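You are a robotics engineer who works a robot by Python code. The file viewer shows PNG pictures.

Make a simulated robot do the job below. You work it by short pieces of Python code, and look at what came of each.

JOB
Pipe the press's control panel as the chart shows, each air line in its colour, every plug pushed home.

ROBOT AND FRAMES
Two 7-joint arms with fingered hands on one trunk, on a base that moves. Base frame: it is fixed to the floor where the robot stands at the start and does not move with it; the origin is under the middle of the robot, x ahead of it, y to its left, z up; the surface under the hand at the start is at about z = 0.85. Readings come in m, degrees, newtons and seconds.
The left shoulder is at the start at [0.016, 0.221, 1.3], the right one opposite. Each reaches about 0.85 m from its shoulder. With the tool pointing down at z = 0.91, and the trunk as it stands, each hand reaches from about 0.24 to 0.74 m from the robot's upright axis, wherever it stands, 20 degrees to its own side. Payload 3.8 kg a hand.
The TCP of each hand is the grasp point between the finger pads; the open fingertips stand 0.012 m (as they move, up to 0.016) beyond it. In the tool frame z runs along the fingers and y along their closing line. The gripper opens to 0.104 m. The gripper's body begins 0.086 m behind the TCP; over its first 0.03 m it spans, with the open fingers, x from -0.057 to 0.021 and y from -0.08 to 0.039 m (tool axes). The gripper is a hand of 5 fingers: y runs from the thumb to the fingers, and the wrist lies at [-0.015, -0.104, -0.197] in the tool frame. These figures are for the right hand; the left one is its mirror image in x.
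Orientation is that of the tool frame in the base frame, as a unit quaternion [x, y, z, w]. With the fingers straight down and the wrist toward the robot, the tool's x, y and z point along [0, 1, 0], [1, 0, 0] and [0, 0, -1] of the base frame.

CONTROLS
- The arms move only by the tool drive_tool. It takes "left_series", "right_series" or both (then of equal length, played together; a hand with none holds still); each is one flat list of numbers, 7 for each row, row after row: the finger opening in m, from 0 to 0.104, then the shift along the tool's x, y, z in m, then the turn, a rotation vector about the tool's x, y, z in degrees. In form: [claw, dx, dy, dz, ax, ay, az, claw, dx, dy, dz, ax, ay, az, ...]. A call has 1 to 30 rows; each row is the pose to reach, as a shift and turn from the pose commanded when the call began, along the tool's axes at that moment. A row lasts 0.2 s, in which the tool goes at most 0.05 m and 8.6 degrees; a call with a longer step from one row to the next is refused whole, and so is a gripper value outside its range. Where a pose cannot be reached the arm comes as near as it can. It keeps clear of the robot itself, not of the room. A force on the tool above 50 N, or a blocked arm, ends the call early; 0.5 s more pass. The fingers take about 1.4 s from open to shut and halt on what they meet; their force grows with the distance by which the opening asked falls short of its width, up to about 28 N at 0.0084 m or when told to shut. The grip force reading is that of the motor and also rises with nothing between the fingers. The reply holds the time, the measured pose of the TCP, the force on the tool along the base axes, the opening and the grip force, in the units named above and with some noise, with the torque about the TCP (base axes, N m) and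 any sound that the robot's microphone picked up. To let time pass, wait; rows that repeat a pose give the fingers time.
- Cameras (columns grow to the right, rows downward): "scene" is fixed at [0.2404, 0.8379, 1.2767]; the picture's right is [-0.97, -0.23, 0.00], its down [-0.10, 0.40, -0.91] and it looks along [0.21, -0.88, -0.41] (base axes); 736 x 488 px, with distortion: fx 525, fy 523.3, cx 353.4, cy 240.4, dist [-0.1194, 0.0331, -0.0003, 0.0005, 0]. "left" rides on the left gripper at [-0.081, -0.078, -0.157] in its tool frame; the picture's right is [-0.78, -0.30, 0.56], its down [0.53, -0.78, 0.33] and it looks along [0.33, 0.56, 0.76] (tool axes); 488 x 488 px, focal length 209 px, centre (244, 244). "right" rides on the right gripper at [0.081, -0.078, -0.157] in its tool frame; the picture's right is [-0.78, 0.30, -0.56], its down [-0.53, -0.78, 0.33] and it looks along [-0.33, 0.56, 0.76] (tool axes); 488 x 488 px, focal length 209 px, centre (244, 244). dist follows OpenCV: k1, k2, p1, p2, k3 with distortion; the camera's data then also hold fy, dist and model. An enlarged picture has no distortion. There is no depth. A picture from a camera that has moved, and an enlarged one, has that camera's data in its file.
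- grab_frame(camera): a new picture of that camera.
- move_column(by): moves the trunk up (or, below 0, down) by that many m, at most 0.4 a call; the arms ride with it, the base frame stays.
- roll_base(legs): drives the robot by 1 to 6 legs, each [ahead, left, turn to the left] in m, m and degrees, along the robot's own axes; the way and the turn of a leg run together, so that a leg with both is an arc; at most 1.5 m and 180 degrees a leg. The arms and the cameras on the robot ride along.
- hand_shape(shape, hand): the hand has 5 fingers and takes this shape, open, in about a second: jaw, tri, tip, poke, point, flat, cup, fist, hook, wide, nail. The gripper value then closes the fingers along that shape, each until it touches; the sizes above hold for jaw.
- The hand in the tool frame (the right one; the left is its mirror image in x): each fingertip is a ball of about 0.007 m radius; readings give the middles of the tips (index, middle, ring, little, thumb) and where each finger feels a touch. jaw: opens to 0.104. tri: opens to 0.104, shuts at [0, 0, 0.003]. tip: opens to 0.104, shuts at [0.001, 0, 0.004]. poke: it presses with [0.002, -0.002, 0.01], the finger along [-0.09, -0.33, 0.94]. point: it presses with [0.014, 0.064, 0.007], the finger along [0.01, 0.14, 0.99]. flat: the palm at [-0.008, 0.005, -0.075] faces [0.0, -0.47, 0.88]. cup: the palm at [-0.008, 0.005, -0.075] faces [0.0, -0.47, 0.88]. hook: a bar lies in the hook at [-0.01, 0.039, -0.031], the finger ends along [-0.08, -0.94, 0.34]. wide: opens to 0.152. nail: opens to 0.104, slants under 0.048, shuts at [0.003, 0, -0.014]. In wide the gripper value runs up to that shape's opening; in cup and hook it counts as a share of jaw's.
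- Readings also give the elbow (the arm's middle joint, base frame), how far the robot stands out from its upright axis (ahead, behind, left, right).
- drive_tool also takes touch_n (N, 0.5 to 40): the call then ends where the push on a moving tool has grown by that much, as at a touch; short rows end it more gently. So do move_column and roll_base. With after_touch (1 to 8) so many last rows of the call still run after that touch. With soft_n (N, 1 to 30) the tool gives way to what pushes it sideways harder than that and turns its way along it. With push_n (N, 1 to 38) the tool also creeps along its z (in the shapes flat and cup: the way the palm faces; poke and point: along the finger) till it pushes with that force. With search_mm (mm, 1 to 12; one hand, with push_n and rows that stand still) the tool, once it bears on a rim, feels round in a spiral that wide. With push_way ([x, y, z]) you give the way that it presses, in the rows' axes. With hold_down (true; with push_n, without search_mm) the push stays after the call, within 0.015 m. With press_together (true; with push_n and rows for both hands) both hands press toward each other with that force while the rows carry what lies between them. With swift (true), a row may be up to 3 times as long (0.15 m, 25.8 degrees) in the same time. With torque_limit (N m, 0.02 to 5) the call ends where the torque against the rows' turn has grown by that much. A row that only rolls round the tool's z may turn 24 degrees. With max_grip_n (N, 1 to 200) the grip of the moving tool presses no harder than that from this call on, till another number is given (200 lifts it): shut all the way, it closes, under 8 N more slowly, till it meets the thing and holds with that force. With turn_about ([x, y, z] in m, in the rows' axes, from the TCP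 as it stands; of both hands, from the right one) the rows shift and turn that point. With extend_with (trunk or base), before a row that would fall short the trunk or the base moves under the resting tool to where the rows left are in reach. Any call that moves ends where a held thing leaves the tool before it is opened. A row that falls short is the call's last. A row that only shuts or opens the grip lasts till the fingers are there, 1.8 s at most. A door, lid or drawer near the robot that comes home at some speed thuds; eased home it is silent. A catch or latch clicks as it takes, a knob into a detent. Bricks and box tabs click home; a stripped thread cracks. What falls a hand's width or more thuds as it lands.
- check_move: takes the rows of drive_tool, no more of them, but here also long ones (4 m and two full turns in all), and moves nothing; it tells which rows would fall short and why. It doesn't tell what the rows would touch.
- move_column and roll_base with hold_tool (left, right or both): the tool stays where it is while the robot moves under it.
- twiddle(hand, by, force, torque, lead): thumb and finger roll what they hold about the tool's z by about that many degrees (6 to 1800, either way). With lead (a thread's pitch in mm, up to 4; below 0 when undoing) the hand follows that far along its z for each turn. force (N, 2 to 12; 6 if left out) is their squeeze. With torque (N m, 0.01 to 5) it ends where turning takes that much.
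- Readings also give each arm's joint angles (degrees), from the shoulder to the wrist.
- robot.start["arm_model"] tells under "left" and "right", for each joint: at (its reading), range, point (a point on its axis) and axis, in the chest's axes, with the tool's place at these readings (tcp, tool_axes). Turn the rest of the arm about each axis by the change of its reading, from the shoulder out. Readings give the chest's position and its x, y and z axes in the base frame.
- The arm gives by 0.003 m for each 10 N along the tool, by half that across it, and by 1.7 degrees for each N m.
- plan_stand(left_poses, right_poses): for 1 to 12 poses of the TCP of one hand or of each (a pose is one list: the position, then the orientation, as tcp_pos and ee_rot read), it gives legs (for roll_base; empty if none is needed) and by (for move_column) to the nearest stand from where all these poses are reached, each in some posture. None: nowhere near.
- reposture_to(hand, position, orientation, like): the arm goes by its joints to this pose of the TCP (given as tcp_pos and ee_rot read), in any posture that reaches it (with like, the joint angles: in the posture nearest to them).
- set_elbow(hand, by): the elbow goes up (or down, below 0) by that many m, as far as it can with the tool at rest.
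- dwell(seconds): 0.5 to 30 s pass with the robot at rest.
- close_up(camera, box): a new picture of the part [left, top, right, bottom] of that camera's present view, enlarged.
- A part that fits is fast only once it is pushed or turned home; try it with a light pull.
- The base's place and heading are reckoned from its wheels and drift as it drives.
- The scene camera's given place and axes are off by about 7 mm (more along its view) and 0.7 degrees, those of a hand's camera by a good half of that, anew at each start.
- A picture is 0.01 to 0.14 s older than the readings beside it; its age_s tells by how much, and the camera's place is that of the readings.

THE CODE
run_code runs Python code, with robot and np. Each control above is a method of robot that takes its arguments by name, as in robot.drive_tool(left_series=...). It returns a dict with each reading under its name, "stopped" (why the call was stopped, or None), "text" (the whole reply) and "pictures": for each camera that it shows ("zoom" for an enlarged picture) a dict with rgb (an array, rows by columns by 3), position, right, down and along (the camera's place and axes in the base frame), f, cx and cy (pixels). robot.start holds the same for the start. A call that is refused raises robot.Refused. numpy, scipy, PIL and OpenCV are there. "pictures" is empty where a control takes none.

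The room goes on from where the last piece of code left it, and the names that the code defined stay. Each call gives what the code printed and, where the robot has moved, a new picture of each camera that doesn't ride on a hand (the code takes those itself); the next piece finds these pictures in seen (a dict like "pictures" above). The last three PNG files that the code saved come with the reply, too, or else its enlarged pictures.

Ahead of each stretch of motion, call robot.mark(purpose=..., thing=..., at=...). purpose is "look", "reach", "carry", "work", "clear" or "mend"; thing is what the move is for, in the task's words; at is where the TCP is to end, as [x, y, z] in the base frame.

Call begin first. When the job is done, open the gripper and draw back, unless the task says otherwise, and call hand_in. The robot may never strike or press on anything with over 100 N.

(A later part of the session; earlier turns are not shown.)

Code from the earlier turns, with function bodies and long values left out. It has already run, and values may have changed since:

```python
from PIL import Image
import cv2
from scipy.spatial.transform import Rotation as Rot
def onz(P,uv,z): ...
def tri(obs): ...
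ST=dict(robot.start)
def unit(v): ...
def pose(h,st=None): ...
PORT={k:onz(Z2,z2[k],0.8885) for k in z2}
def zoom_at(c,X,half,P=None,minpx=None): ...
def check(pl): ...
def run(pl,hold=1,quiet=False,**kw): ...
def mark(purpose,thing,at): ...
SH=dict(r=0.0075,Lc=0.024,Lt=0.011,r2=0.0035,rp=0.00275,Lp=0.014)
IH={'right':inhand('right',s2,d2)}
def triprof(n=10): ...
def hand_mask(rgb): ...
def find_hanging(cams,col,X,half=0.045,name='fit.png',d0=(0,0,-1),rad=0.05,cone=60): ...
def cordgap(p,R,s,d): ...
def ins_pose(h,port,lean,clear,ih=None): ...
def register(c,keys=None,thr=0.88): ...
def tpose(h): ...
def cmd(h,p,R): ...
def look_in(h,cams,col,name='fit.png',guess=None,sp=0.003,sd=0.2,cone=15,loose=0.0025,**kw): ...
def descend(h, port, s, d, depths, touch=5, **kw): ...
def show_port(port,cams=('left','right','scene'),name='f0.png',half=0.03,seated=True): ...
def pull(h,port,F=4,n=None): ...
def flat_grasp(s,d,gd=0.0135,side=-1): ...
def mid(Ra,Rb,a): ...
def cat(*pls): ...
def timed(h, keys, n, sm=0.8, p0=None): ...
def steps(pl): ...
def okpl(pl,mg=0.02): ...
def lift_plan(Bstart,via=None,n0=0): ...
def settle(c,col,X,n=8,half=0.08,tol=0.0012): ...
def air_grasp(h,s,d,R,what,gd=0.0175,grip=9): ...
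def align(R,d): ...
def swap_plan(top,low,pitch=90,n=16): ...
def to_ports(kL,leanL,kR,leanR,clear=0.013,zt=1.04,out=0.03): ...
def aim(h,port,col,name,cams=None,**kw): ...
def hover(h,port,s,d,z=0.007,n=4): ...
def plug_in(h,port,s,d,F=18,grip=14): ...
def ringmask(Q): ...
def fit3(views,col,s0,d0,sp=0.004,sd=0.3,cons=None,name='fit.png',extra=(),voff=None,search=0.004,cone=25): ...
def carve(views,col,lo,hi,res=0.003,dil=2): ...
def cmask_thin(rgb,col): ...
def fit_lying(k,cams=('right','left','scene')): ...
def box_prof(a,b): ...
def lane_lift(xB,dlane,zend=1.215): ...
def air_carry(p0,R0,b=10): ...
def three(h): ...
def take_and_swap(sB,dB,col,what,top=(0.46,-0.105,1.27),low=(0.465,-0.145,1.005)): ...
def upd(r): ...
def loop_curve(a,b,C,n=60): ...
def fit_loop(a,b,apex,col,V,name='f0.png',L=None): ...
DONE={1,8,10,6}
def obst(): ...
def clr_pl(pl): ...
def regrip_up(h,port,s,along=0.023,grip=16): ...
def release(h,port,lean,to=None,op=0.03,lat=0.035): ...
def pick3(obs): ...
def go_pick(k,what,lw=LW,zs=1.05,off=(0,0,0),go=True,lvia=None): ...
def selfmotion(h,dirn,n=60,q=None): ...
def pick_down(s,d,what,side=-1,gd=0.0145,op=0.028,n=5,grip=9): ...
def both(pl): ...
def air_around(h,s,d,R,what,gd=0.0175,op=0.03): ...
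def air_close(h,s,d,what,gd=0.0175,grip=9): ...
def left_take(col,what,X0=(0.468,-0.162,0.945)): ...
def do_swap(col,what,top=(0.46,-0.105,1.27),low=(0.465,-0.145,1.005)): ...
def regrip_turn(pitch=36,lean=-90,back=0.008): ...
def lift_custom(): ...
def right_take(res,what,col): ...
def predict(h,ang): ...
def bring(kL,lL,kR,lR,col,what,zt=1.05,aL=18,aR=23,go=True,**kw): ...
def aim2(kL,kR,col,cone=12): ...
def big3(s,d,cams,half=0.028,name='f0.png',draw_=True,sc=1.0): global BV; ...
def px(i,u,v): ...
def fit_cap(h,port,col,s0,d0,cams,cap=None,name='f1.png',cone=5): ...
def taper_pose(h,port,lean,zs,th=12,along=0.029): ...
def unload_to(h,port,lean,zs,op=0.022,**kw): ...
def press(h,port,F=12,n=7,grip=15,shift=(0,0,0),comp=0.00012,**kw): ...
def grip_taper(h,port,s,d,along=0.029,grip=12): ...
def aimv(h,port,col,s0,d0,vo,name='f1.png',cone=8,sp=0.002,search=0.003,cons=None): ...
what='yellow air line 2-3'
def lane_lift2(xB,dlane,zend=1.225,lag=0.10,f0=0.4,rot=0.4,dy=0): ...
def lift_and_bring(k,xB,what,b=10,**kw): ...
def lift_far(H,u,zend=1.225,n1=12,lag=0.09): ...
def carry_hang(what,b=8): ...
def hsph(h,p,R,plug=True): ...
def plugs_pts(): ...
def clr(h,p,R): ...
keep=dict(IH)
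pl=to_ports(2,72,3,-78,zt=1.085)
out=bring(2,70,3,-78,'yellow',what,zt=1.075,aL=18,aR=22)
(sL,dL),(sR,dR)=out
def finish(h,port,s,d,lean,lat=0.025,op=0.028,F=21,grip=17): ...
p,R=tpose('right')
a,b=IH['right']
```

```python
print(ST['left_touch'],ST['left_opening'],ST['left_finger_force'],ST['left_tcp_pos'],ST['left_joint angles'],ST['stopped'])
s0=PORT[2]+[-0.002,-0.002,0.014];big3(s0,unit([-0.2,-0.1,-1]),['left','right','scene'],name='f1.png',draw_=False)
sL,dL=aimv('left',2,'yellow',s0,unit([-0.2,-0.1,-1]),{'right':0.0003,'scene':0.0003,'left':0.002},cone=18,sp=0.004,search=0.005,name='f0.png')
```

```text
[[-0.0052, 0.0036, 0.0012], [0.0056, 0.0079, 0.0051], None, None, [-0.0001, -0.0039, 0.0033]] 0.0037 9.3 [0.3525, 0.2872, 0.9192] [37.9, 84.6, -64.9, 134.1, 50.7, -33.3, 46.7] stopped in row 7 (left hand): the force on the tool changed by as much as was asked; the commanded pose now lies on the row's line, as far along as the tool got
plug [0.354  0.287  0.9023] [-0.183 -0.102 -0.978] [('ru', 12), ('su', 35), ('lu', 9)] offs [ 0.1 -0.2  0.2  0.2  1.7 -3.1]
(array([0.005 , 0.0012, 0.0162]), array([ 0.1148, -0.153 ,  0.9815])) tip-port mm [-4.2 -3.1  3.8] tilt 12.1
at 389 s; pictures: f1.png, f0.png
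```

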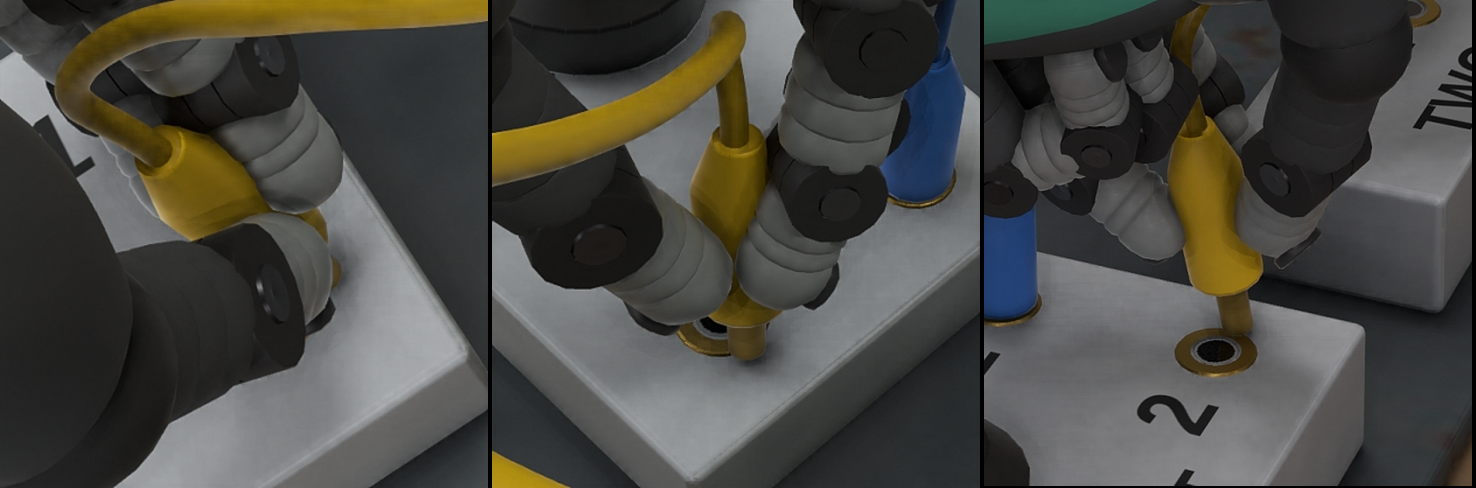

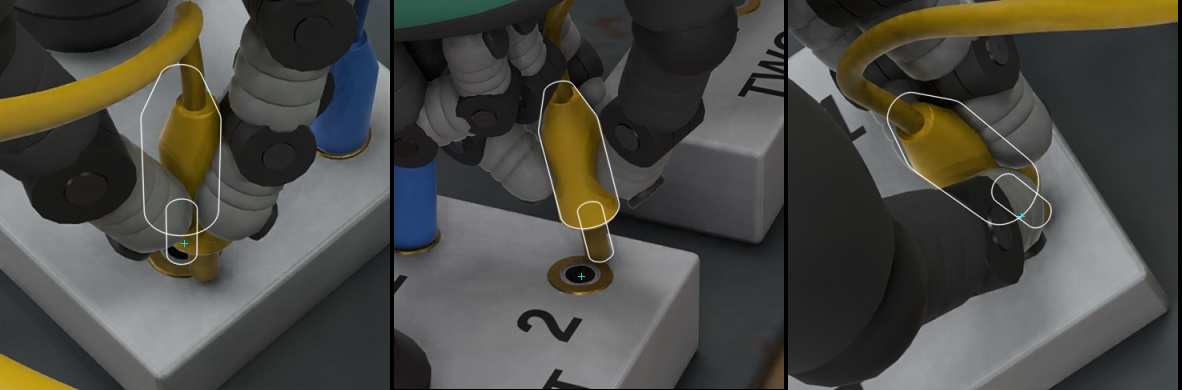

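```python
tip,e=tri([px(1,746,345),px(2,1237,327)]);print(tip,e,(tip-PORT[2])*1e3)
cap,e=tri([px(1,735,141),px(2,1195,126)]);print(cap,e,unit(tip-cap),np.linalg.norm(tip-cap))
cap2,e=tri([px(0,160,156),px(1,735,141),px(2,1195,126)]);print(cap2,e)
d0=unit(tip-cap);s0=tip-d0*0.014;p,R=tpose('left');print(R.T@(s0-p),R.T@d0);big3(s0,d0,['left','right','scene'],name='f1.png')
```

```text
[0.3532 0.2816 0.8861] [4.7485593578417826e-05, 4.7485593578326936e-05] [-2.5021 -7.0646  1.221 ]
[0.3595 0.2868 0.932 ] [0.0003714332480390454, 0.00037143324803919694] [-0.1356 -0.1103 -0.9846] 0.04665293492501056
[0.3597 0.2873 0.9322] [0.0008172004513447358, 0.0008465593676875656, 0.0002127171587863421]
[0.0026 0.0035 0.0195] [ 0.1253 -0.1054  0.9865]
at 389 s; pictures: f1.png
```

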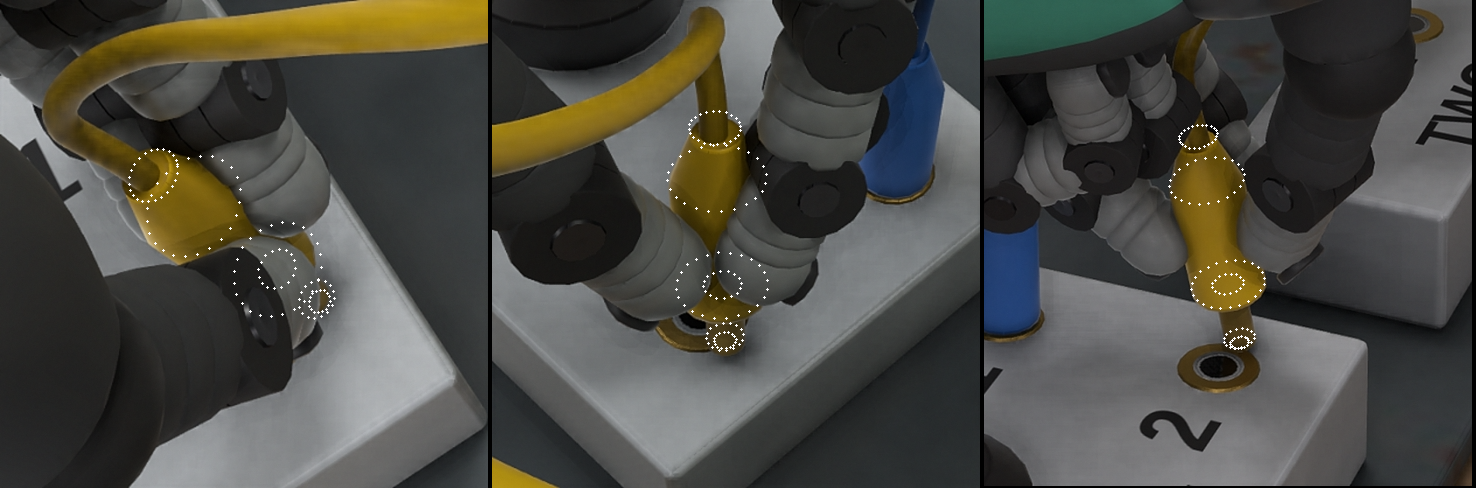

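```python
def relift(h,port,s,d,z=0.004,n=3,frac=1.0):
    p,R=pose(h);pt,Rt=tpose(h);tip=s+d*SH['Lp'];v=np.cross(d,[0,0,-1.])*frac;dz=PORT[port][2]+z-tip[2];ps=[(p+[0,0,dz*0.7],R)]
    for a in triprof(n):
        dR=Rot.from_rotvec(v*a).as_matrix();ps.append((p+np.r_[((PORT[port]-tip)*a)[:2],dz]+(dR-np.eye(3))@(pt-tip),dR@R))
    return ps,[0.0]*len(ps)
p,R=tpose('left');IH['left']=(R.T@(s0-p),R.T@d0)
pl=both({'left':relift('left',2,s0,d0,frac=0.8)})
if okpl(pl):
    mark('mend','plug for port 2 (stopped on the rim)',pl['left'][0][-1][0]);r=run(pl,hold=1,max_grip_n=11)
    register('left');register('right');p,R=tpose('left');a,b=IH['left'];big3(p+R@a,R@b,['left','right','scene'],name='f1.png',draw_=False)
```

```text
gap (0.024, 3, 8, 8) steps {'left': (np.float64(0.002), np.float64(4.5)), 'right': (np.float64(0.0), np.float64(0.0))}
4 rows: every row is in reach
t 390.4 stopped: None
  left [0.352, 0.2909, 0.9207] F [0.1, 0.2, -0.2] T [-0.04, 0.02, 0.01] open 0.002 10.6 q [36.0, 85.6, -64.9, 138.4, 34.6, -36.4, 56.0] elb [0.0599, 0.6184, 1.2141]
  right [0.3459, 0.2012, 0.9344] F [1.1, -0.8, -0.4] T [0.03, 0.01, 0.02] open 0.0074 10.8 q [30.1, 24.2, -63.9, 125.1, 10.7, -75.5, 70.0] elb [0.1601, -0.2108, 1.0116]
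  extra {'left_touch': [[-0.0049, 0.0018, 0.0045], [0.0058, 0.0092, 0.004], None, None, [-0.0013, -0.0031, 0.0032]], 'right_touch': [[0.0046, 0.0056, 0.0018], [-0.0057, 0.0079, 0.0064], None, None, [-0.0002, -0.0041, 0.0014]], "left joints allow a turn about the tool's z of": [10.0, -120.0], "right joints allow a turn about the tool's z of": [50.0, -240.0]}
left ports [4, 5, 14] max err mm 0.04 tcp true-read mm [-0.9 -0.7  0.4]
right ports [5, 7] max err mm 0.01 tcp true-read mm [ 0.6 -2.4  1. ]
at 390 s; pictures: scene, f1.png
```

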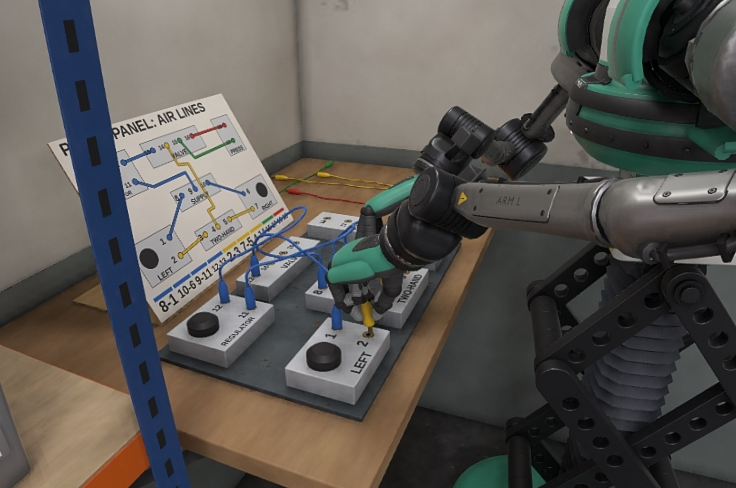

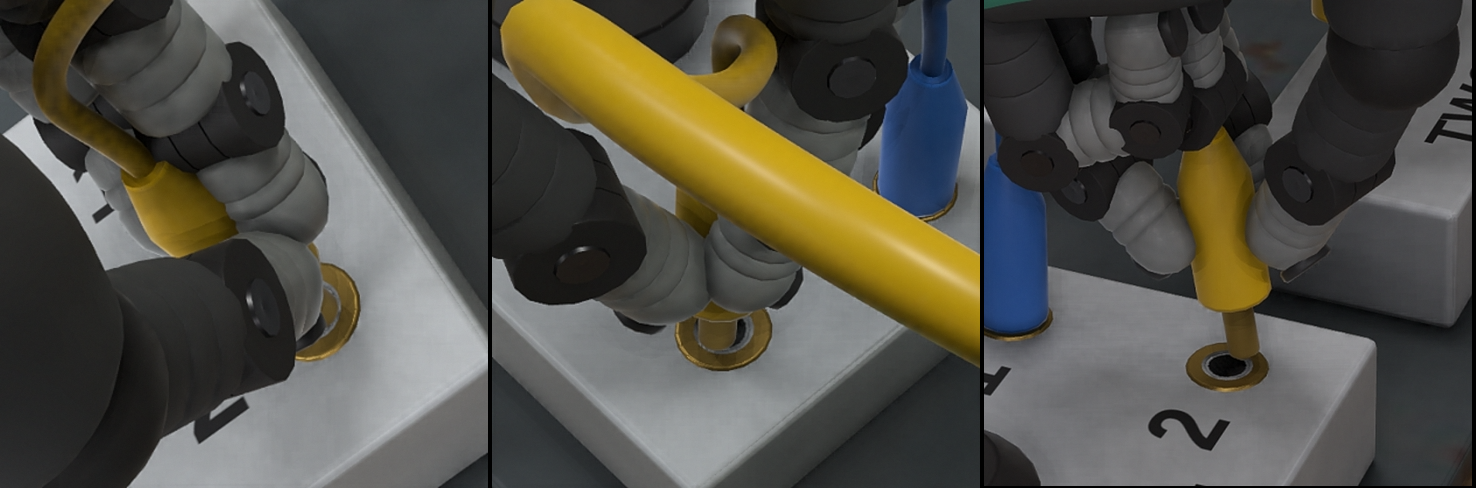

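```python
tip,e=tri([px(1,718,334),px(2,1244,351)]);print(tip,e,(tip-PORT[2])*1e3)
cap,e=tri([px(0,145,176),px(2,1204,133)]);print(cap,e,unit(tip-cap),np.linalg.norm(tip-cap))
d0=unit(tip-cap);s0=tip-d0*0.014;p,R=tpose('left');print(R.T@(s0-p),R.T@d0,ST['left_fingertips']);big3(s0,d0,['left','right','scene'],name='f1.png')
```

```text
[0.353  0.2876 0.888 ] [0.00018942159367225873, 0.0001894215936721975] [-2.72   -1.1134  3.2097]
[0.3591 0.2891 0.9344] [0.000807554026163236, 0.000807554026163329] [-0.1314 -0.0314 -0.9908] 0.0468265323710152
[0.0024 0.0028 0.0194] [ 0.0834 -0.1875  0.9787] [[-0.008, 0.0017, 0.0026], [0.0089, 0.0125, 0.0044], [0.0248, -0.0049, -0.0655], [0.0366, -0.0054, -0.0704], [-0.0024, -0.0078, 0.0026]]
at 390 s; pictures: f1.png
```

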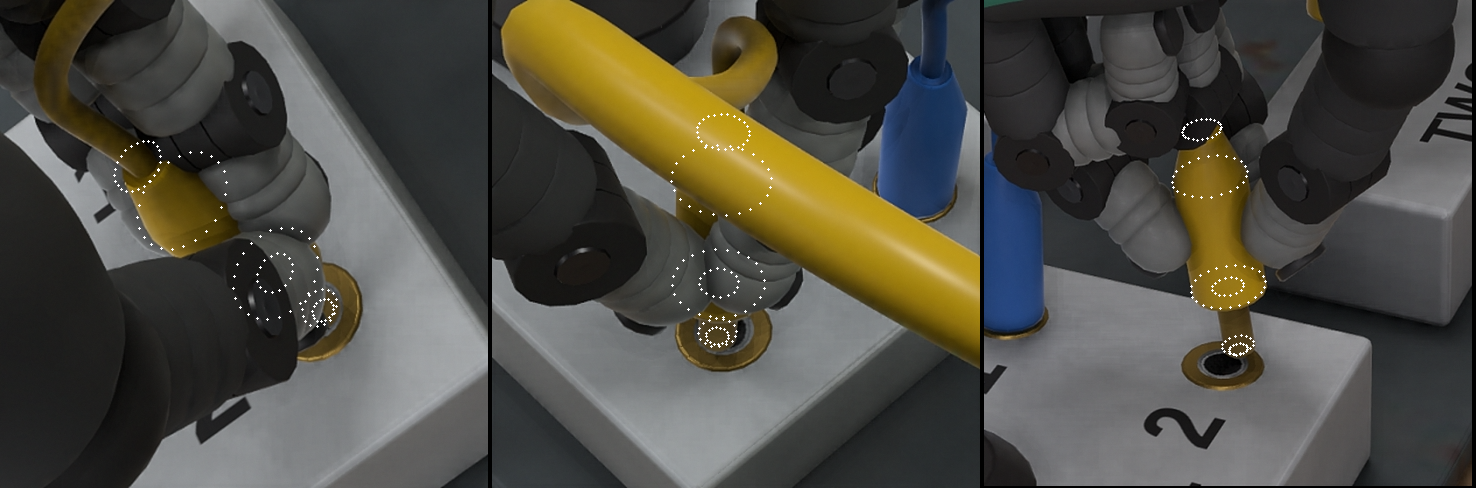

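```python
def nudge(h,port,tip,d,z=0.0015,frac=1.0,n=2):
    p,R=pose(h);pt,Rt=tpose(h);v=np.cross(d,[0,0,-1.])*frac;ps=[]
    for a in triprof(n):
        dR=Rot.from_rotvec(v*a).as_matrix();ps.append((p+(PORT[port]+[0,0,z]-tip)*a+(dR-np.eye(3))@(pt-tip),dR@R))
    return ps,[0.0]*n
p,R=tpose('left');IH['left']=(R.T@(s0-p),R.T@d0)
pl=both({'left':nudge('left',2,tip,d0,z=0.002,frac=0.5)})
if okpl(pl,0.015):
    mark('mend','plug for port 2',pl['left'][0][-1][0]);r=run(pl,hold=1)
    register('left');register('right');p,R=tpose('left');a,b=IH['left'];big3(p+R@a,R@b,['left','right','scene'],name='f1.png',draw_=False)
```

```text
gap (0.024, 0, 8, 8) steps {'left': (np.float64(0.001), np.float64(1.9)), 'right': (np.float64(0.0), np.float64(0.0))}
2 rows: every row is in reach
t 391.2 stopped: None
  left [0.3505, 0.2907, 0.9191] F [0.4, -0.2, -0.4] T [0.02, 0.0, -0.02] open 0.002 10.9 q [34.0, 86.1, -65.6, 139.5, 24.7, -35.6, 61.8] elb [0.0559, 0.6164, 1.2175]
  right [0.3458, 0.2011, 0.9344] F [0.2, -0.6, 0.3] T [0.0, 0.01, -0.05] open 0.0074 10.9 q [30.1, 24.2, -63.9, 125.1, 10.7, -75.5, 70.0] elb [0.1601, -0.2108, 1.0116]
  extra {'left_touch': [[-0.005, 0.002, 0.0049], [0.006, 0.0094, 0.0046], None, None, [-0.0004, -0.0033, 0.0023]], 'right_touch': [[0.0052, 0.0068, 0.0014], [-0.0061, 0.0068, 0.0058], None, None, [0.0003, -0.0039, 0.0015]], "left joints allow a turn about the tool's z of": [10.0, -120.0], "right joints allow a turn about the tool's z of": [50.0, -240.0]}
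left ports [4, 5] max err mm 0.02 tcp true-read mm [ 0.5  0.1 -0.5]
right ports [5, 7] max err mm 0.01 tcp true-read mm [ 0.8 -2.3  1. ]
at 391 s; pictures: scene, f1.png
```

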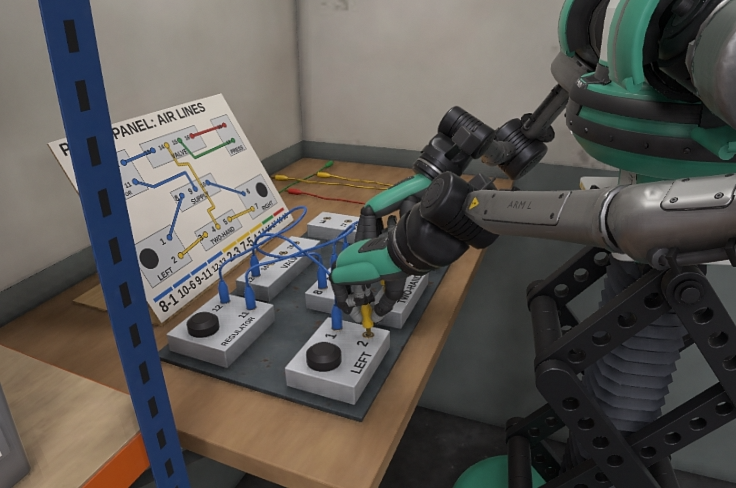

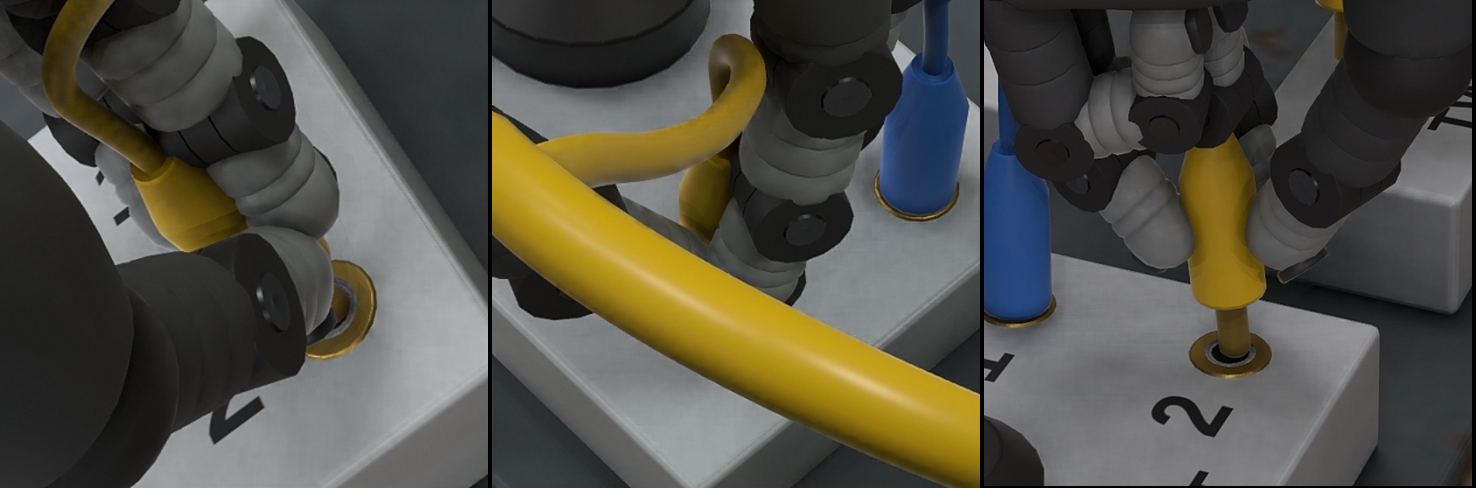

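```python
tip,e=tri([px(0,333,296),px(2,1235,348)]);print(tip,e,(tip-PORT[2])*1e3)
for z in(0.001,0.002,0.003): print(z,((onz(*px(2,1235,348),PORT[2][2]+z)-PORT[2])*1e3).round(1))
p,R=tpose('left');a,b=IH['left'];print('pred',((p+R@(a+b*0.014)-PORT[2])*1e3).round(1),R@b)
```

```text
[0.3557 0.287  0.8854] [0.0007179315229729632, 0.0007179315229728723] [ 0.021  -1.6455  0.5661]
0.001 [-0.8 -0.4  1. ]
0.002 [-1.1  1.   2. ]
0.003 [-1.4  2.4  3. ]
pred [-0.7  0.   0.8] [-0.0678 -0.0156 -0.9976]
at 391 s; pictures: none, as the robot has not moved
```

```python
tip=PORT[2]+np.array([-0.0005,-0.0006,0.0008]);d0=unit([-0.02,-0.005,-1]);s0=tip-d0*0.014
r=descend('left',2,s0,d0,[0.0006,0.0002,-0.0012,-0.003,-0.005,-0.007,-0.009],touch=4)
register('left');register('right');big3(PORT[2]+[0,0,0.006],np.array([0,0,-1.]),['left','right','scene'],name='f1.png',draw_=False)
```

```text
t 393.2 stopped: stopped in row 7 (left hand): the force on the tool changed by as much as was asked; the commanded pose now lies on the row's line, as far along as the tool got
  left [0.3521, 0.2921, 0.9139] F [0.0, 0.0, 1.4] T [0.0, 0.0, 0.0] open 0.0016 10.7 q [32.7, 86.0, -66.0, 139.4, 19.8, -34.9, 64.5] elb [0.06, 0.6143, 1.2171]
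  right [0.3458, 0.2011, 0.9344] F [-0.1, 0.5, -1.3] T [-0.03, 0.0, -0.03] open 0.0077 10.7 q [30.1, 24.2, -63.9, 125.1, 10.7, -75.6, 70.0] elb [0.1601, -0.2108, 1.0116]
  extra {'left_touch': [[-0.0049, 0.0043, 0.007], [0.0054, 0.0089, 0.0044], None, None, [-0.0007, -0.0028, 0.0032]], 'right_touch': [[0.0049, 0.0058, 0.0026], [-0.0064, 0.0081, 0.0071], None, None, [0.0002, -0.0043, 0.0018]], "left joints allow a turn about the tool's z of": [10.0, -120.0], 'stopped in row 7 (left hand)': "the force on the tool changed by as much as was asked; the commanded pose now lies on the row's line, as far along as the tool got"}
   above seat mm 9.7
left ports [3, 4, 5, 17] max err mm 0.03 tcp true-read mm [ 0.5  1.5 -1.3]
right ports [5, 7] max err mm 0.01 tcp true-read mm [ 0.8 -2.3  1. ]
at 393 s; pictures: scene, f1.png
```

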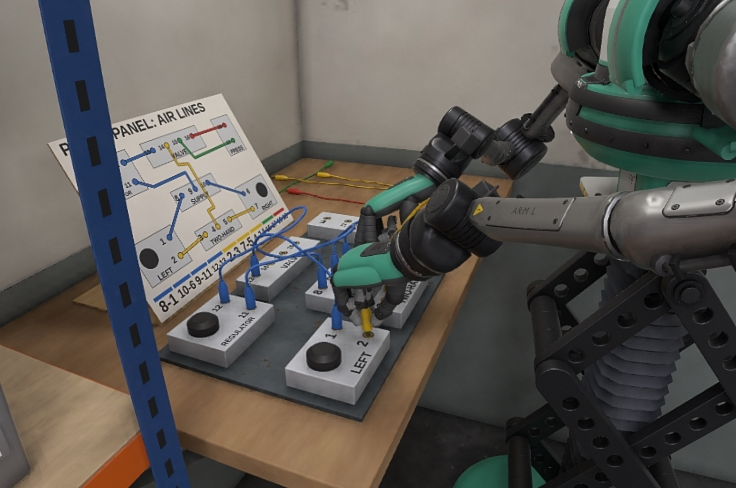

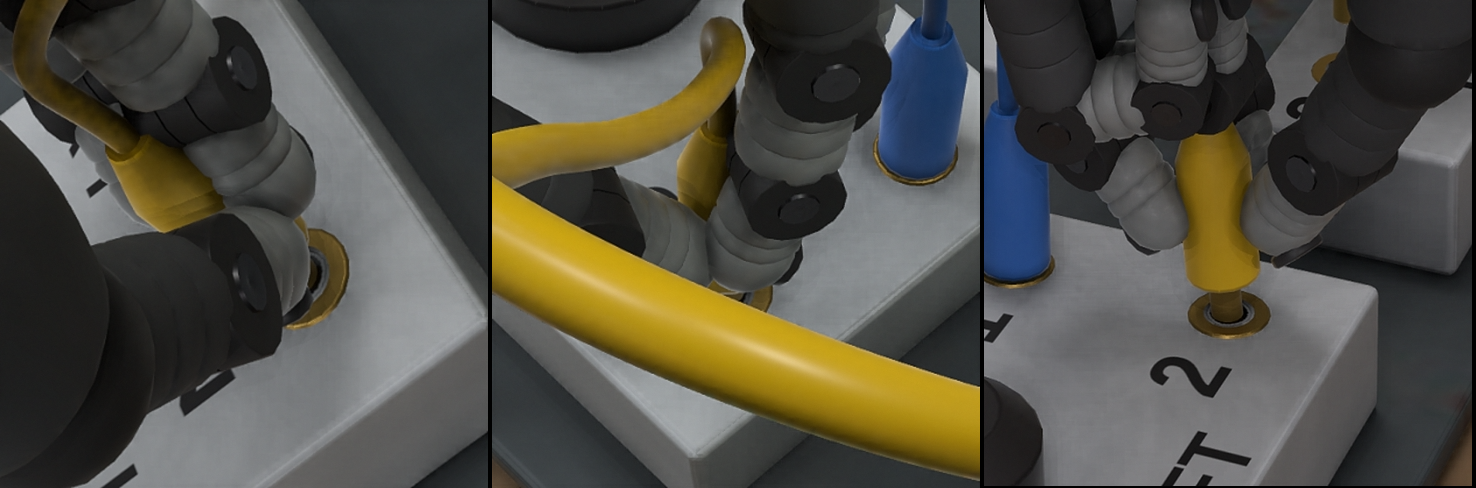

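```python
r=press('left',2,F=11,n=6,grip=13,comp=0.00005)
register('left');register('right');big3(PORT[2]+[0,0,0.004],np.array([0,0,-1.]),['left','right','scene'],name='f1.png',draw_=True)
```

```text
t 394.7 stopped: None
  left [0.3508, 0.2914, 0.9087] F [-0.9, 1.2, 10.3] T [0.01, -0.08, -0.04] open 0.0024 13.2 q [31.8, 85.5, -66.3, 138.7, 17.7, -34.3, 65.6] elb [0.0622, 0.6166, 1.2125]
  right [0.3454, 0.2003, 0.9342] F [0.0, -0.9, -0.2] T [-0.02, 0.02, 0.0] open 0.0077 10.9 q [30.1, 24.2, -63.9, 125.1, 10.6, -75.5, 70.0] elb [0.1601, -0.2108, 1.0116]
  extra {'left_mean force': [-1.29, -0.24, 8.33], 'left_touch': [None, [0.0062, 0.0089, 0.0054], None, None, [-0.0009, -0.0038, 0.0036]], 'right_mean force': [-0.04, -0.01, -0.03], 'right_touch': [[0.005, 0.0054, 0.0015], [-0.0061, 0.0073, 0.0056], None, None, [-0.0001, -0.0038, 0.0012]], "left joints allow a turn about the tool's z of": [10.0, -120.0]}
   above seat mm 4.5
left ports [3, 4, 5, 17] max err mm 0.03 tcp true-read mm [-0.1  0.1 -0.2]
right ports [5, 7] max err mm 0.02 tcp true-read mm [ 0.6 -2.   0.2]
at 395 s; pictures: scene, f1.png
```

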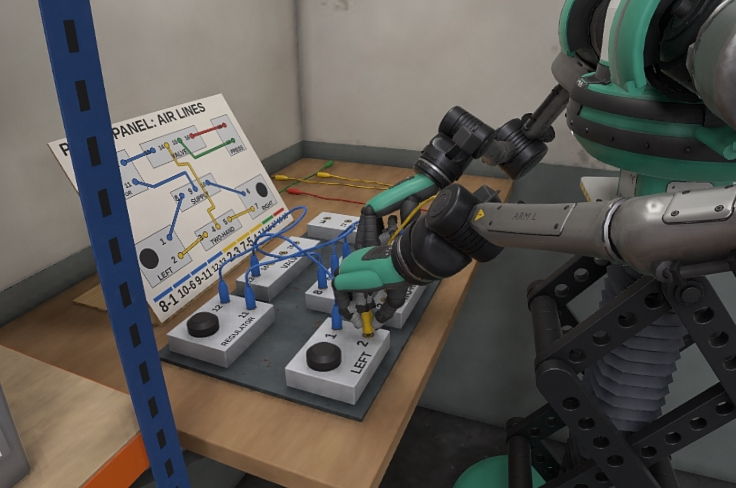

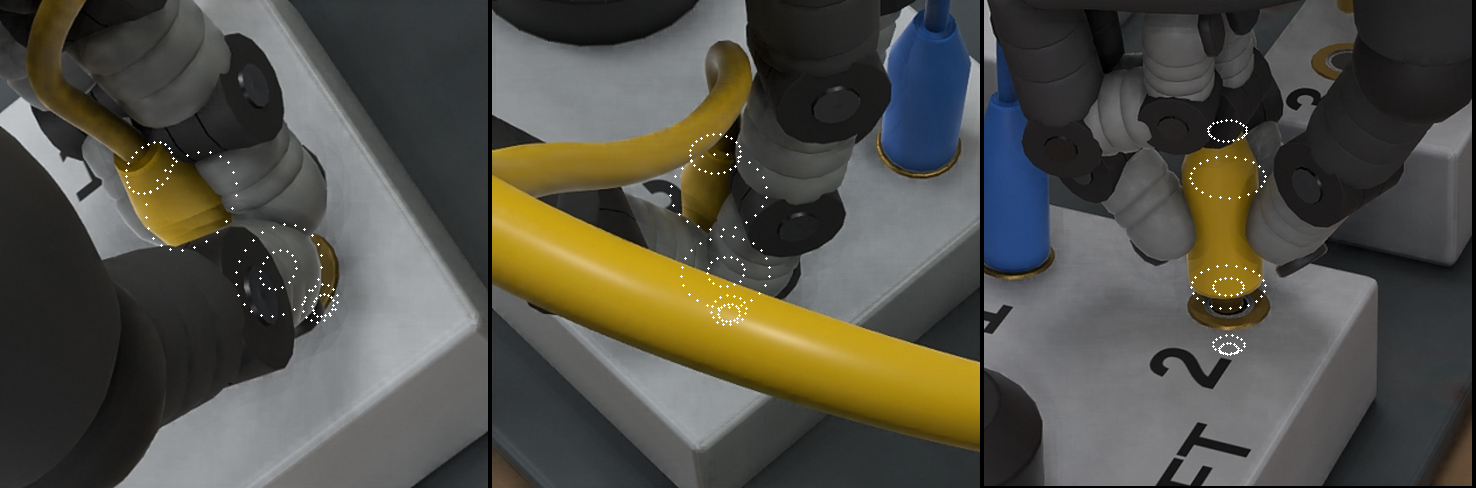

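```python
r=unload_to('left',2,74,PORT[2][2]+0.007,th=14,op=0.022)
register('left');register('right')
sL,dL=aimv('left',2,'yellow',PORT[2]+[0,0,0.007],unit([0,0,-1]),{'left':0.0004,'scene':0.0003},cone=6,sp=0.002,search=0.003,name='f0.png',cons=lambda s,d:((s+d*(PORT[2][2]-0.003-s[2])/d[2]-PORT[2])[:2])/0.0004)
big3(sL,dL,['left','right','scene'],name='f1.png')
```

```text
(0.021, 0, 8, 8)
t 396.1 stopped: None
  left [0.3553, 0.2895, 0.9211] F [-0.3, 0.2, 0.0] T [0.01, 0.02, 0.03] open 0.0218 0.1 q [37.4, 83.7, -63.3, 136.0, 44.8, -39.5, 54.5] elb [0.0678, 0.6164, 1.2116]
  right [0.3459, 0.2007, 0.9342] F [-0.4, 0.8, -0.3] T [0.0, 0.01, 0.02] open 0.0073 11.3 q [30.1, 24.2, -63.9, 125.1, 10.7, -75.6, 70.0] elb [0.1601, -0.2108, 1.0116]
  extra {'right_touch': [[0.0045, 0.0064, 0.0013], [-0.0065, 0.0077, 0.006], None, None, [0.0002, -0.0051, 0.0021]], "left joints allow a turn about the tool's z of": [10.0, -120.0], "right joints allow a turn about the tool's z of": [50.0, -240.0]}
left no ports
right ports [5, 7] max err mm 0.02 tcp true-read mm [ 0.7 -2.   0.2]
plug [0.3557 0.2895 0.8907] [-0.029 -0.072 -0.997] [('lu', 24), ('su', 54)] offs [-0.2  0.2  0.1  0. ]
(array([0.0073, 0.0006, 0.0295]), array([ 0.1599, -0.    ,  0.9871])) tip-port mm [-0.4 -0.2 -8. ] tilt 4.4
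at 396 s; pictures: scene, f0.png, f1.png
```

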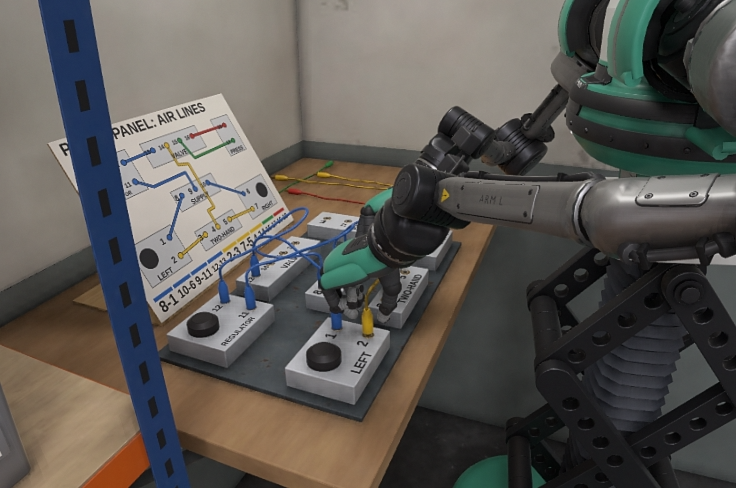

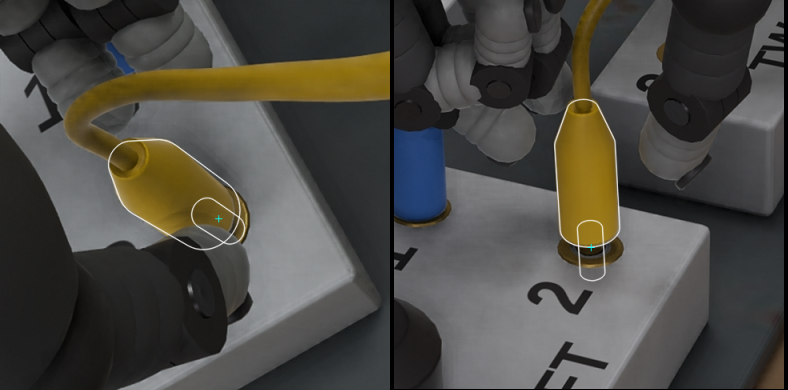

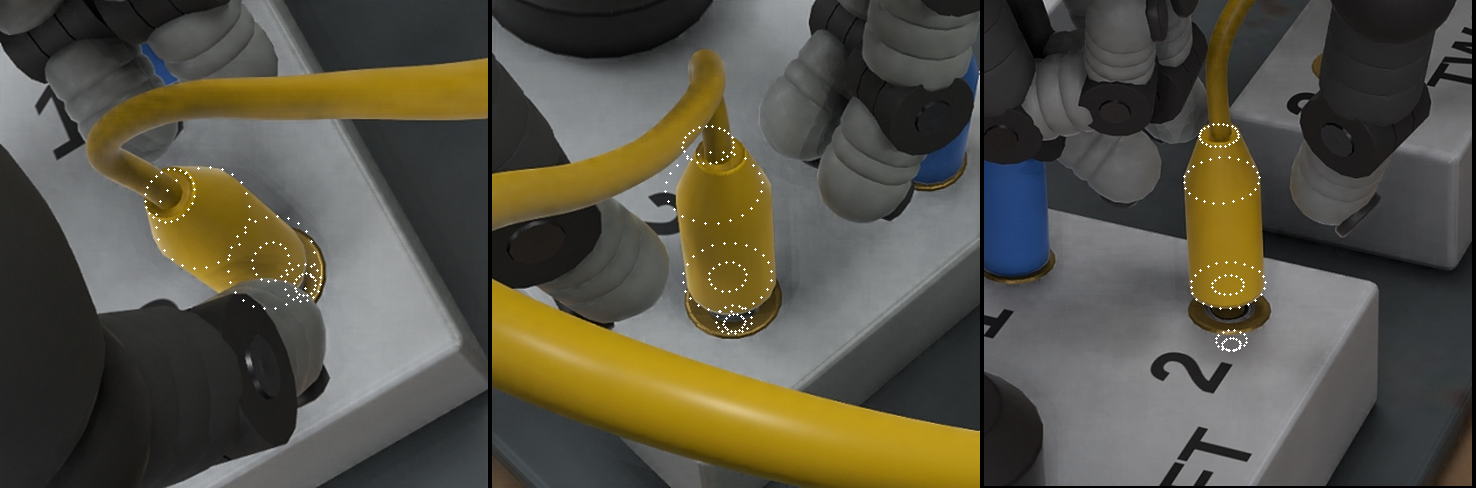

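```python
r=grip_taper('left',2,sL,dL,along=0.028,grip=11)
if three('left'):
    r=press('left',2,F=22,n=9,grip=18,comp=0.0001);print(r.get('heard'))
    if 'snap' in str(r.get('heard')):
        r=pull('left',2)
        if r['left_force'][2]<-1.5: release('left',2,95,lat=0.025,op=0.024);DONE.add(2)
register('left');register('right');show_port(2,name='f0.png')
p,R=tpose('right');a,b=IH['right'];big3(p+R@a,R@b,['right','left','scene'],name='f1.png',draw_=False)
```

```text
shift mm [ 0.9  2.6 -2.5]
t 398.0 stopped: None
  left [0.3563, 0.2924, 0.9184] F [0.4, 0.1, 1.3] T [0.02, -0.03, 0.01] open 0.004 11.0 q [37.3, 83.8, -63.4, 135.4, 45.0, -38.9, 54.0] elb [0.0678, 0.6164, 1.2116]
  right [0.3463, 0.2016, 0.9358] F [-0.3, 0.0, -0.6] T [0.01, -0.02, -0.01] open 0.0073 10.9 q [30.1, 24.2, -63.9, 125.1, 10.7, -75.6, 70.0] elb [0.1601, -0.2108, 1.0116]
  extra {'left_mean force': [0.15, 0.03, 0.49], 'left_touch': [[-0.0045, 0.0023, 0.005], [0.0042, 0.0043, 0.007], None, None, [-0.0001, -0.0088, 0.0043]], 'right_mean force': [0.06, 0.09, -0.17], 'right_touch': [[0.0048, 0.0065, 0.002], [-0.0061, 0.0075, 0.0049], None, None, [0.0, -0.0051, 0.0019]], "left joints allow a turn about the tool's z of": [10.0, -120.0], "right joints allow a turn about the tool's z of": [50.0, -240.0]}
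t 399.9 stopped: None
  left [0.3553, 0.2921, 0.9104] F [0.0, 2.4, 20.2] T [0.08, -0.06, 0.01] open 0.0043 18.6 q [35.9, 83.3, -64.1, 134.6, 41.9, -37.4, 55.1] elb [0.0667, 0.6143, 1.2051]
  right [0.3432, 0.2015, 0.9366] F [0.2, -0.6, -0.3] T [0.0, -0.03, -0.01] open 0.0073 10.9 q [30.1, 24.2, -63.9, 125.1, 10.6, -75.5, 70.0] elb [0.1601, -0.2108, 1.0116]
  extra {'left_mean force': [-0.75, 2.32, 20.67], 'left_touch': [[-0.0064, 0.0026, 0.0025], [0.0075, 0.0036, 0.0095], None, None, [-0.0002, -0.0058, 0.0014]], 'right_mean force': [-0.1, -0.13, -0.13], 'right_touch': [[0.0054, 0.0062, 0.0024], [-0.0067, 0.0081, 0.0048], None, None, [0.0006, -0.0051, 0.0021]], "left joints allow a turn about the tool's z of": [10.0, -120.0], 'heard': 'snap'}
   above seat mm -2.1
snap
pull: F [0.8, 0.2, -2.9] rose mm 4.6 stopped None None
left ports [14, 15, 16, 18] max err mm 0.08 tcp true-read mm [-0.3 -1.1 -0.6]
right ports [5, 7] max err mm 0.03 tcp true-read mm [ 1.5 -2.8 -0.1]
at 404 s; pictures: scene, f0.png, f1.png
```

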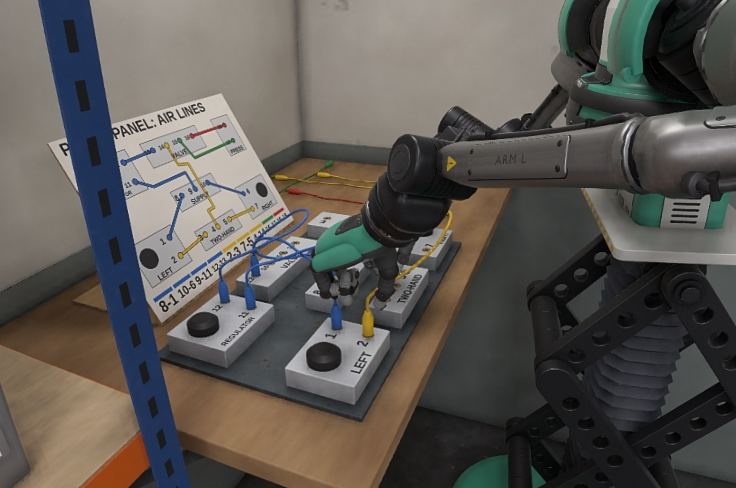

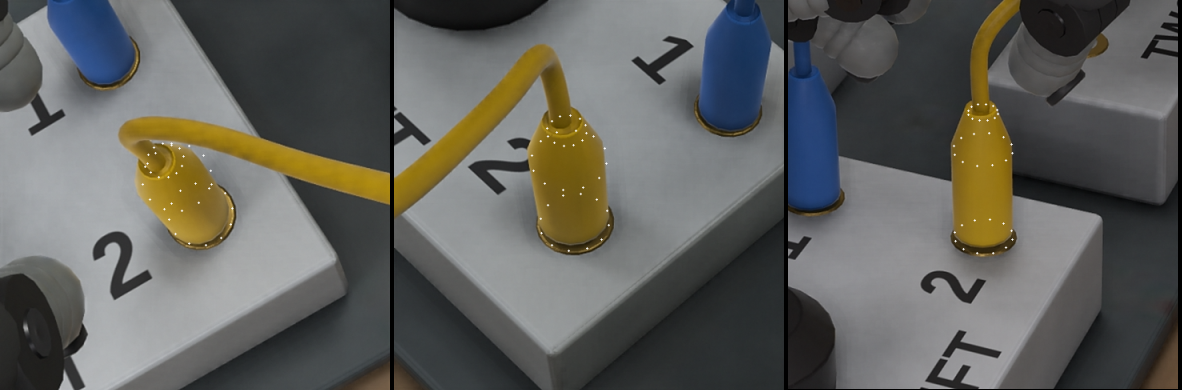

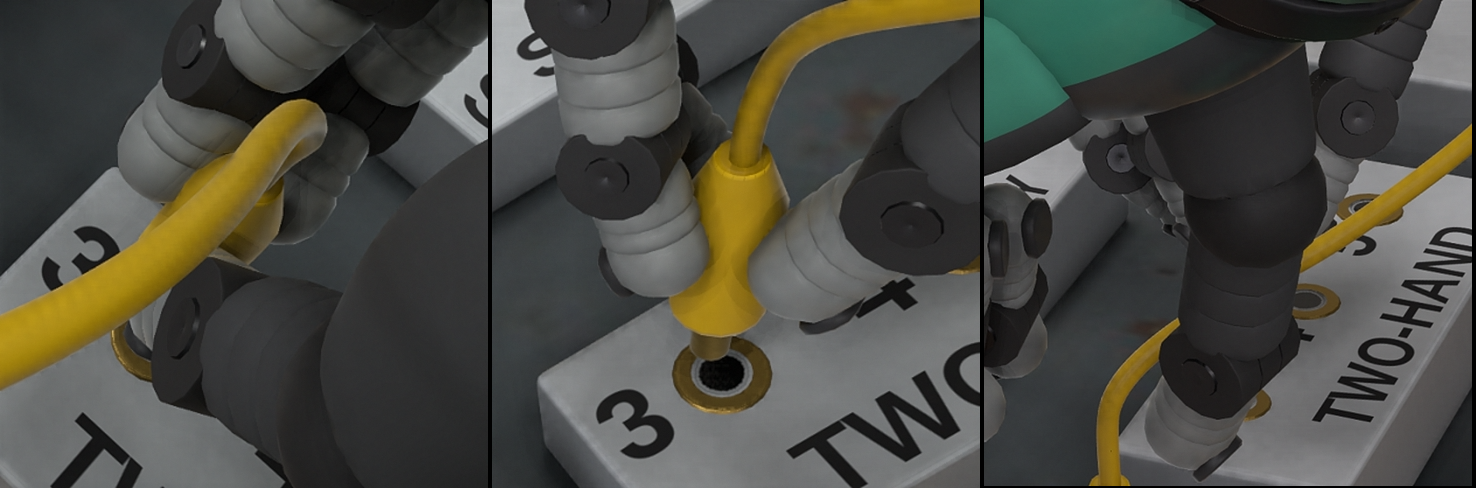

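```python
def seat(port,col,cams,name='f0.png'):
    V=[(zoom_at(c,PORT[port]+[0,0,0.012],0.03),c) for c in cams]
    s,d=fit3(V,col,PORT[port]+[0,0,0.0005],[0,0,-1.],sp=0.002,sd=0.05,search=0.002,cone=4,name=name,voff={c:0.0002 for c in cams},cons=lambda s,d:(s-PORT[port])[:2]/0.0004)
    print('port',port,'shoulder above ring mm %.1f'%((s[2]-PORT[port][2])*1e3));return s,d
seat(2,'yellow',['scene','right','left']);seat(1,'blue',['scene','right'],name='f1.png')
Z=zoom_at('scene',(PORT[1]+PORT[2])/2+[0,0,0.012],0.03);Image.fromarray(Z['rgb']).resize((1104,732),Image.BICUBIC).save('f2.png');print(PORT[1],PORT[2])
```

```text
plug [0.3555 0.2889 0.8863] [-0.016 -0.036 -0.999] [('su', 48), ('ru', 28), ('lu', 17)] offs [ 0.1 -0.  -0.   0.  -0.1  0. ]
port 2 shoulder above ring mm 1.5
plug [0.3994 0.2814 0.8855] [-0.023  0.012 -1.   ] [('sb', 73), ('sp', 0), ('rb', 60), ('rp', 0)] offs [ 0.   0.   0.1 -0.1]
port 1 shoulder above ring mm 0.7
[0.3991 0.2814 0.8848] [0.3557 0.2887 0.8848]
at 404 s; pictures: f0.png, f1.png, f2.png
```

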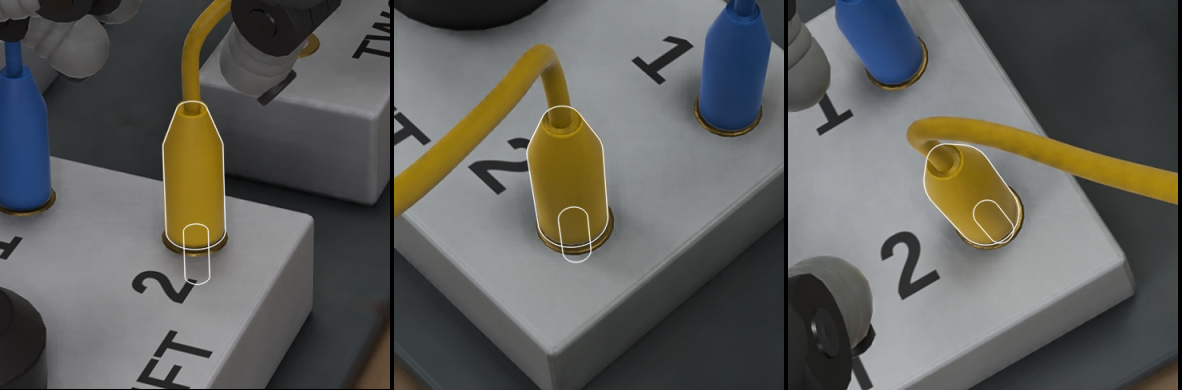

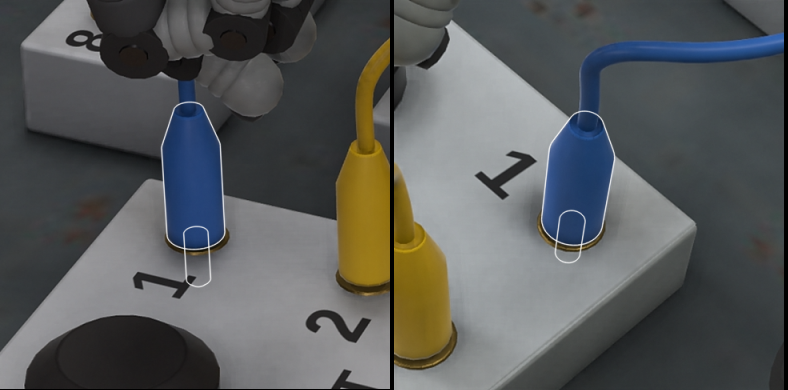

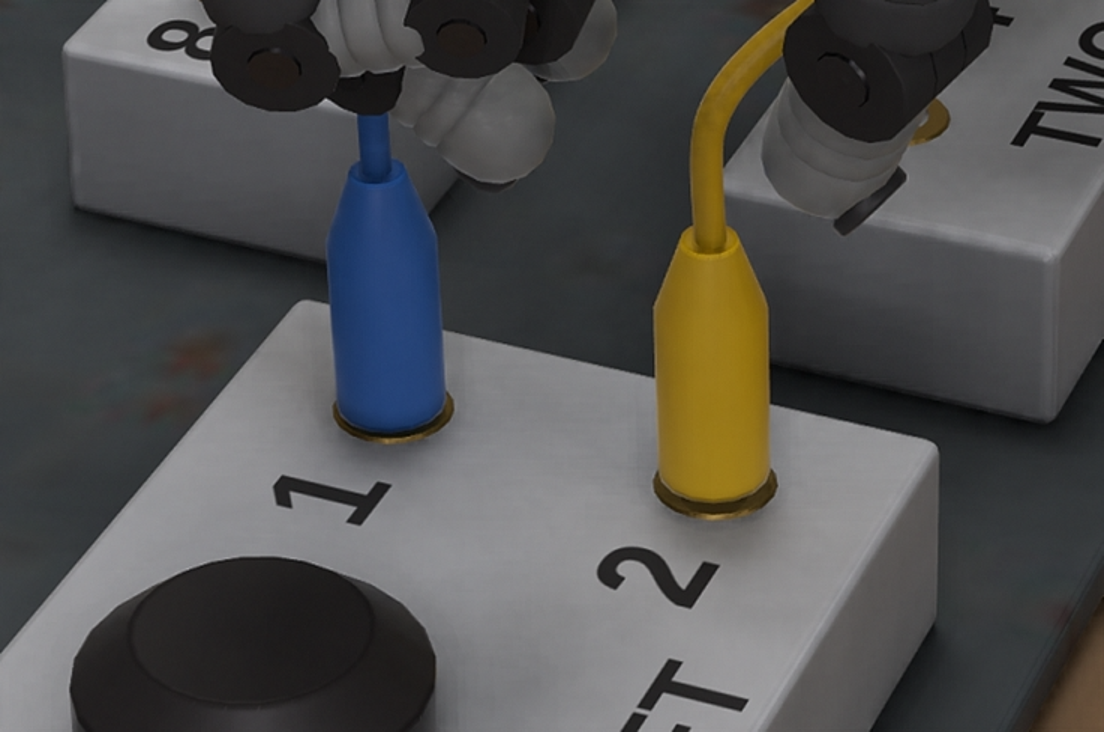

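```python
def cutcord(Z,polys):
    im=np.ascontiguousarray(Z['rgb']).copy()
    for pts,w in polys: cv2.polylines(im,[np.array(pts,np.int32)],False,(45,45,45),w)
    Z=dict(Z);Z['rgb']=im;return Z
p,R=tpose('right');a,b=IH['right'];s0,d0=p+R@a,R@b
Zs=[zoom_at(c,s0-d0*0.01,0.028) for c in('right','left')]
Zs[0]=cutcord(Zs[0],[([(305,125),(285,140),(250,185),(200,235),(100,295),(0,350)],62)])
s,d=fit3(list(zip(Zs,('right','left'))),'yellow',s0,d0,sp=0.003,sd=0.1,search=0.003,cone=10,name='f0.png',voff={'right':0.0004,'left':0.0003},extra=[PORT[3]])
print('tip-port',((s+d*0.014-PORT[3])*1e3).round(1),R.T@(s-p),R.T@d);big3(s,d,['right','left','scene'],name='f1.png')
```

```text
plug [0.3502 0.2007 0.9114] [-0.004  0.079 -0.997] [('ru', 12), ('lu', 17)] offs [ 0.  -0.2  0.1  0.1]
tip-port [ 0.5  3.3 12.6] [-0.0065  0.0018  0.0225] [-0.3047 -0.0332  0.9519]
at 404 s; pictures: f0.png, f1.png
```

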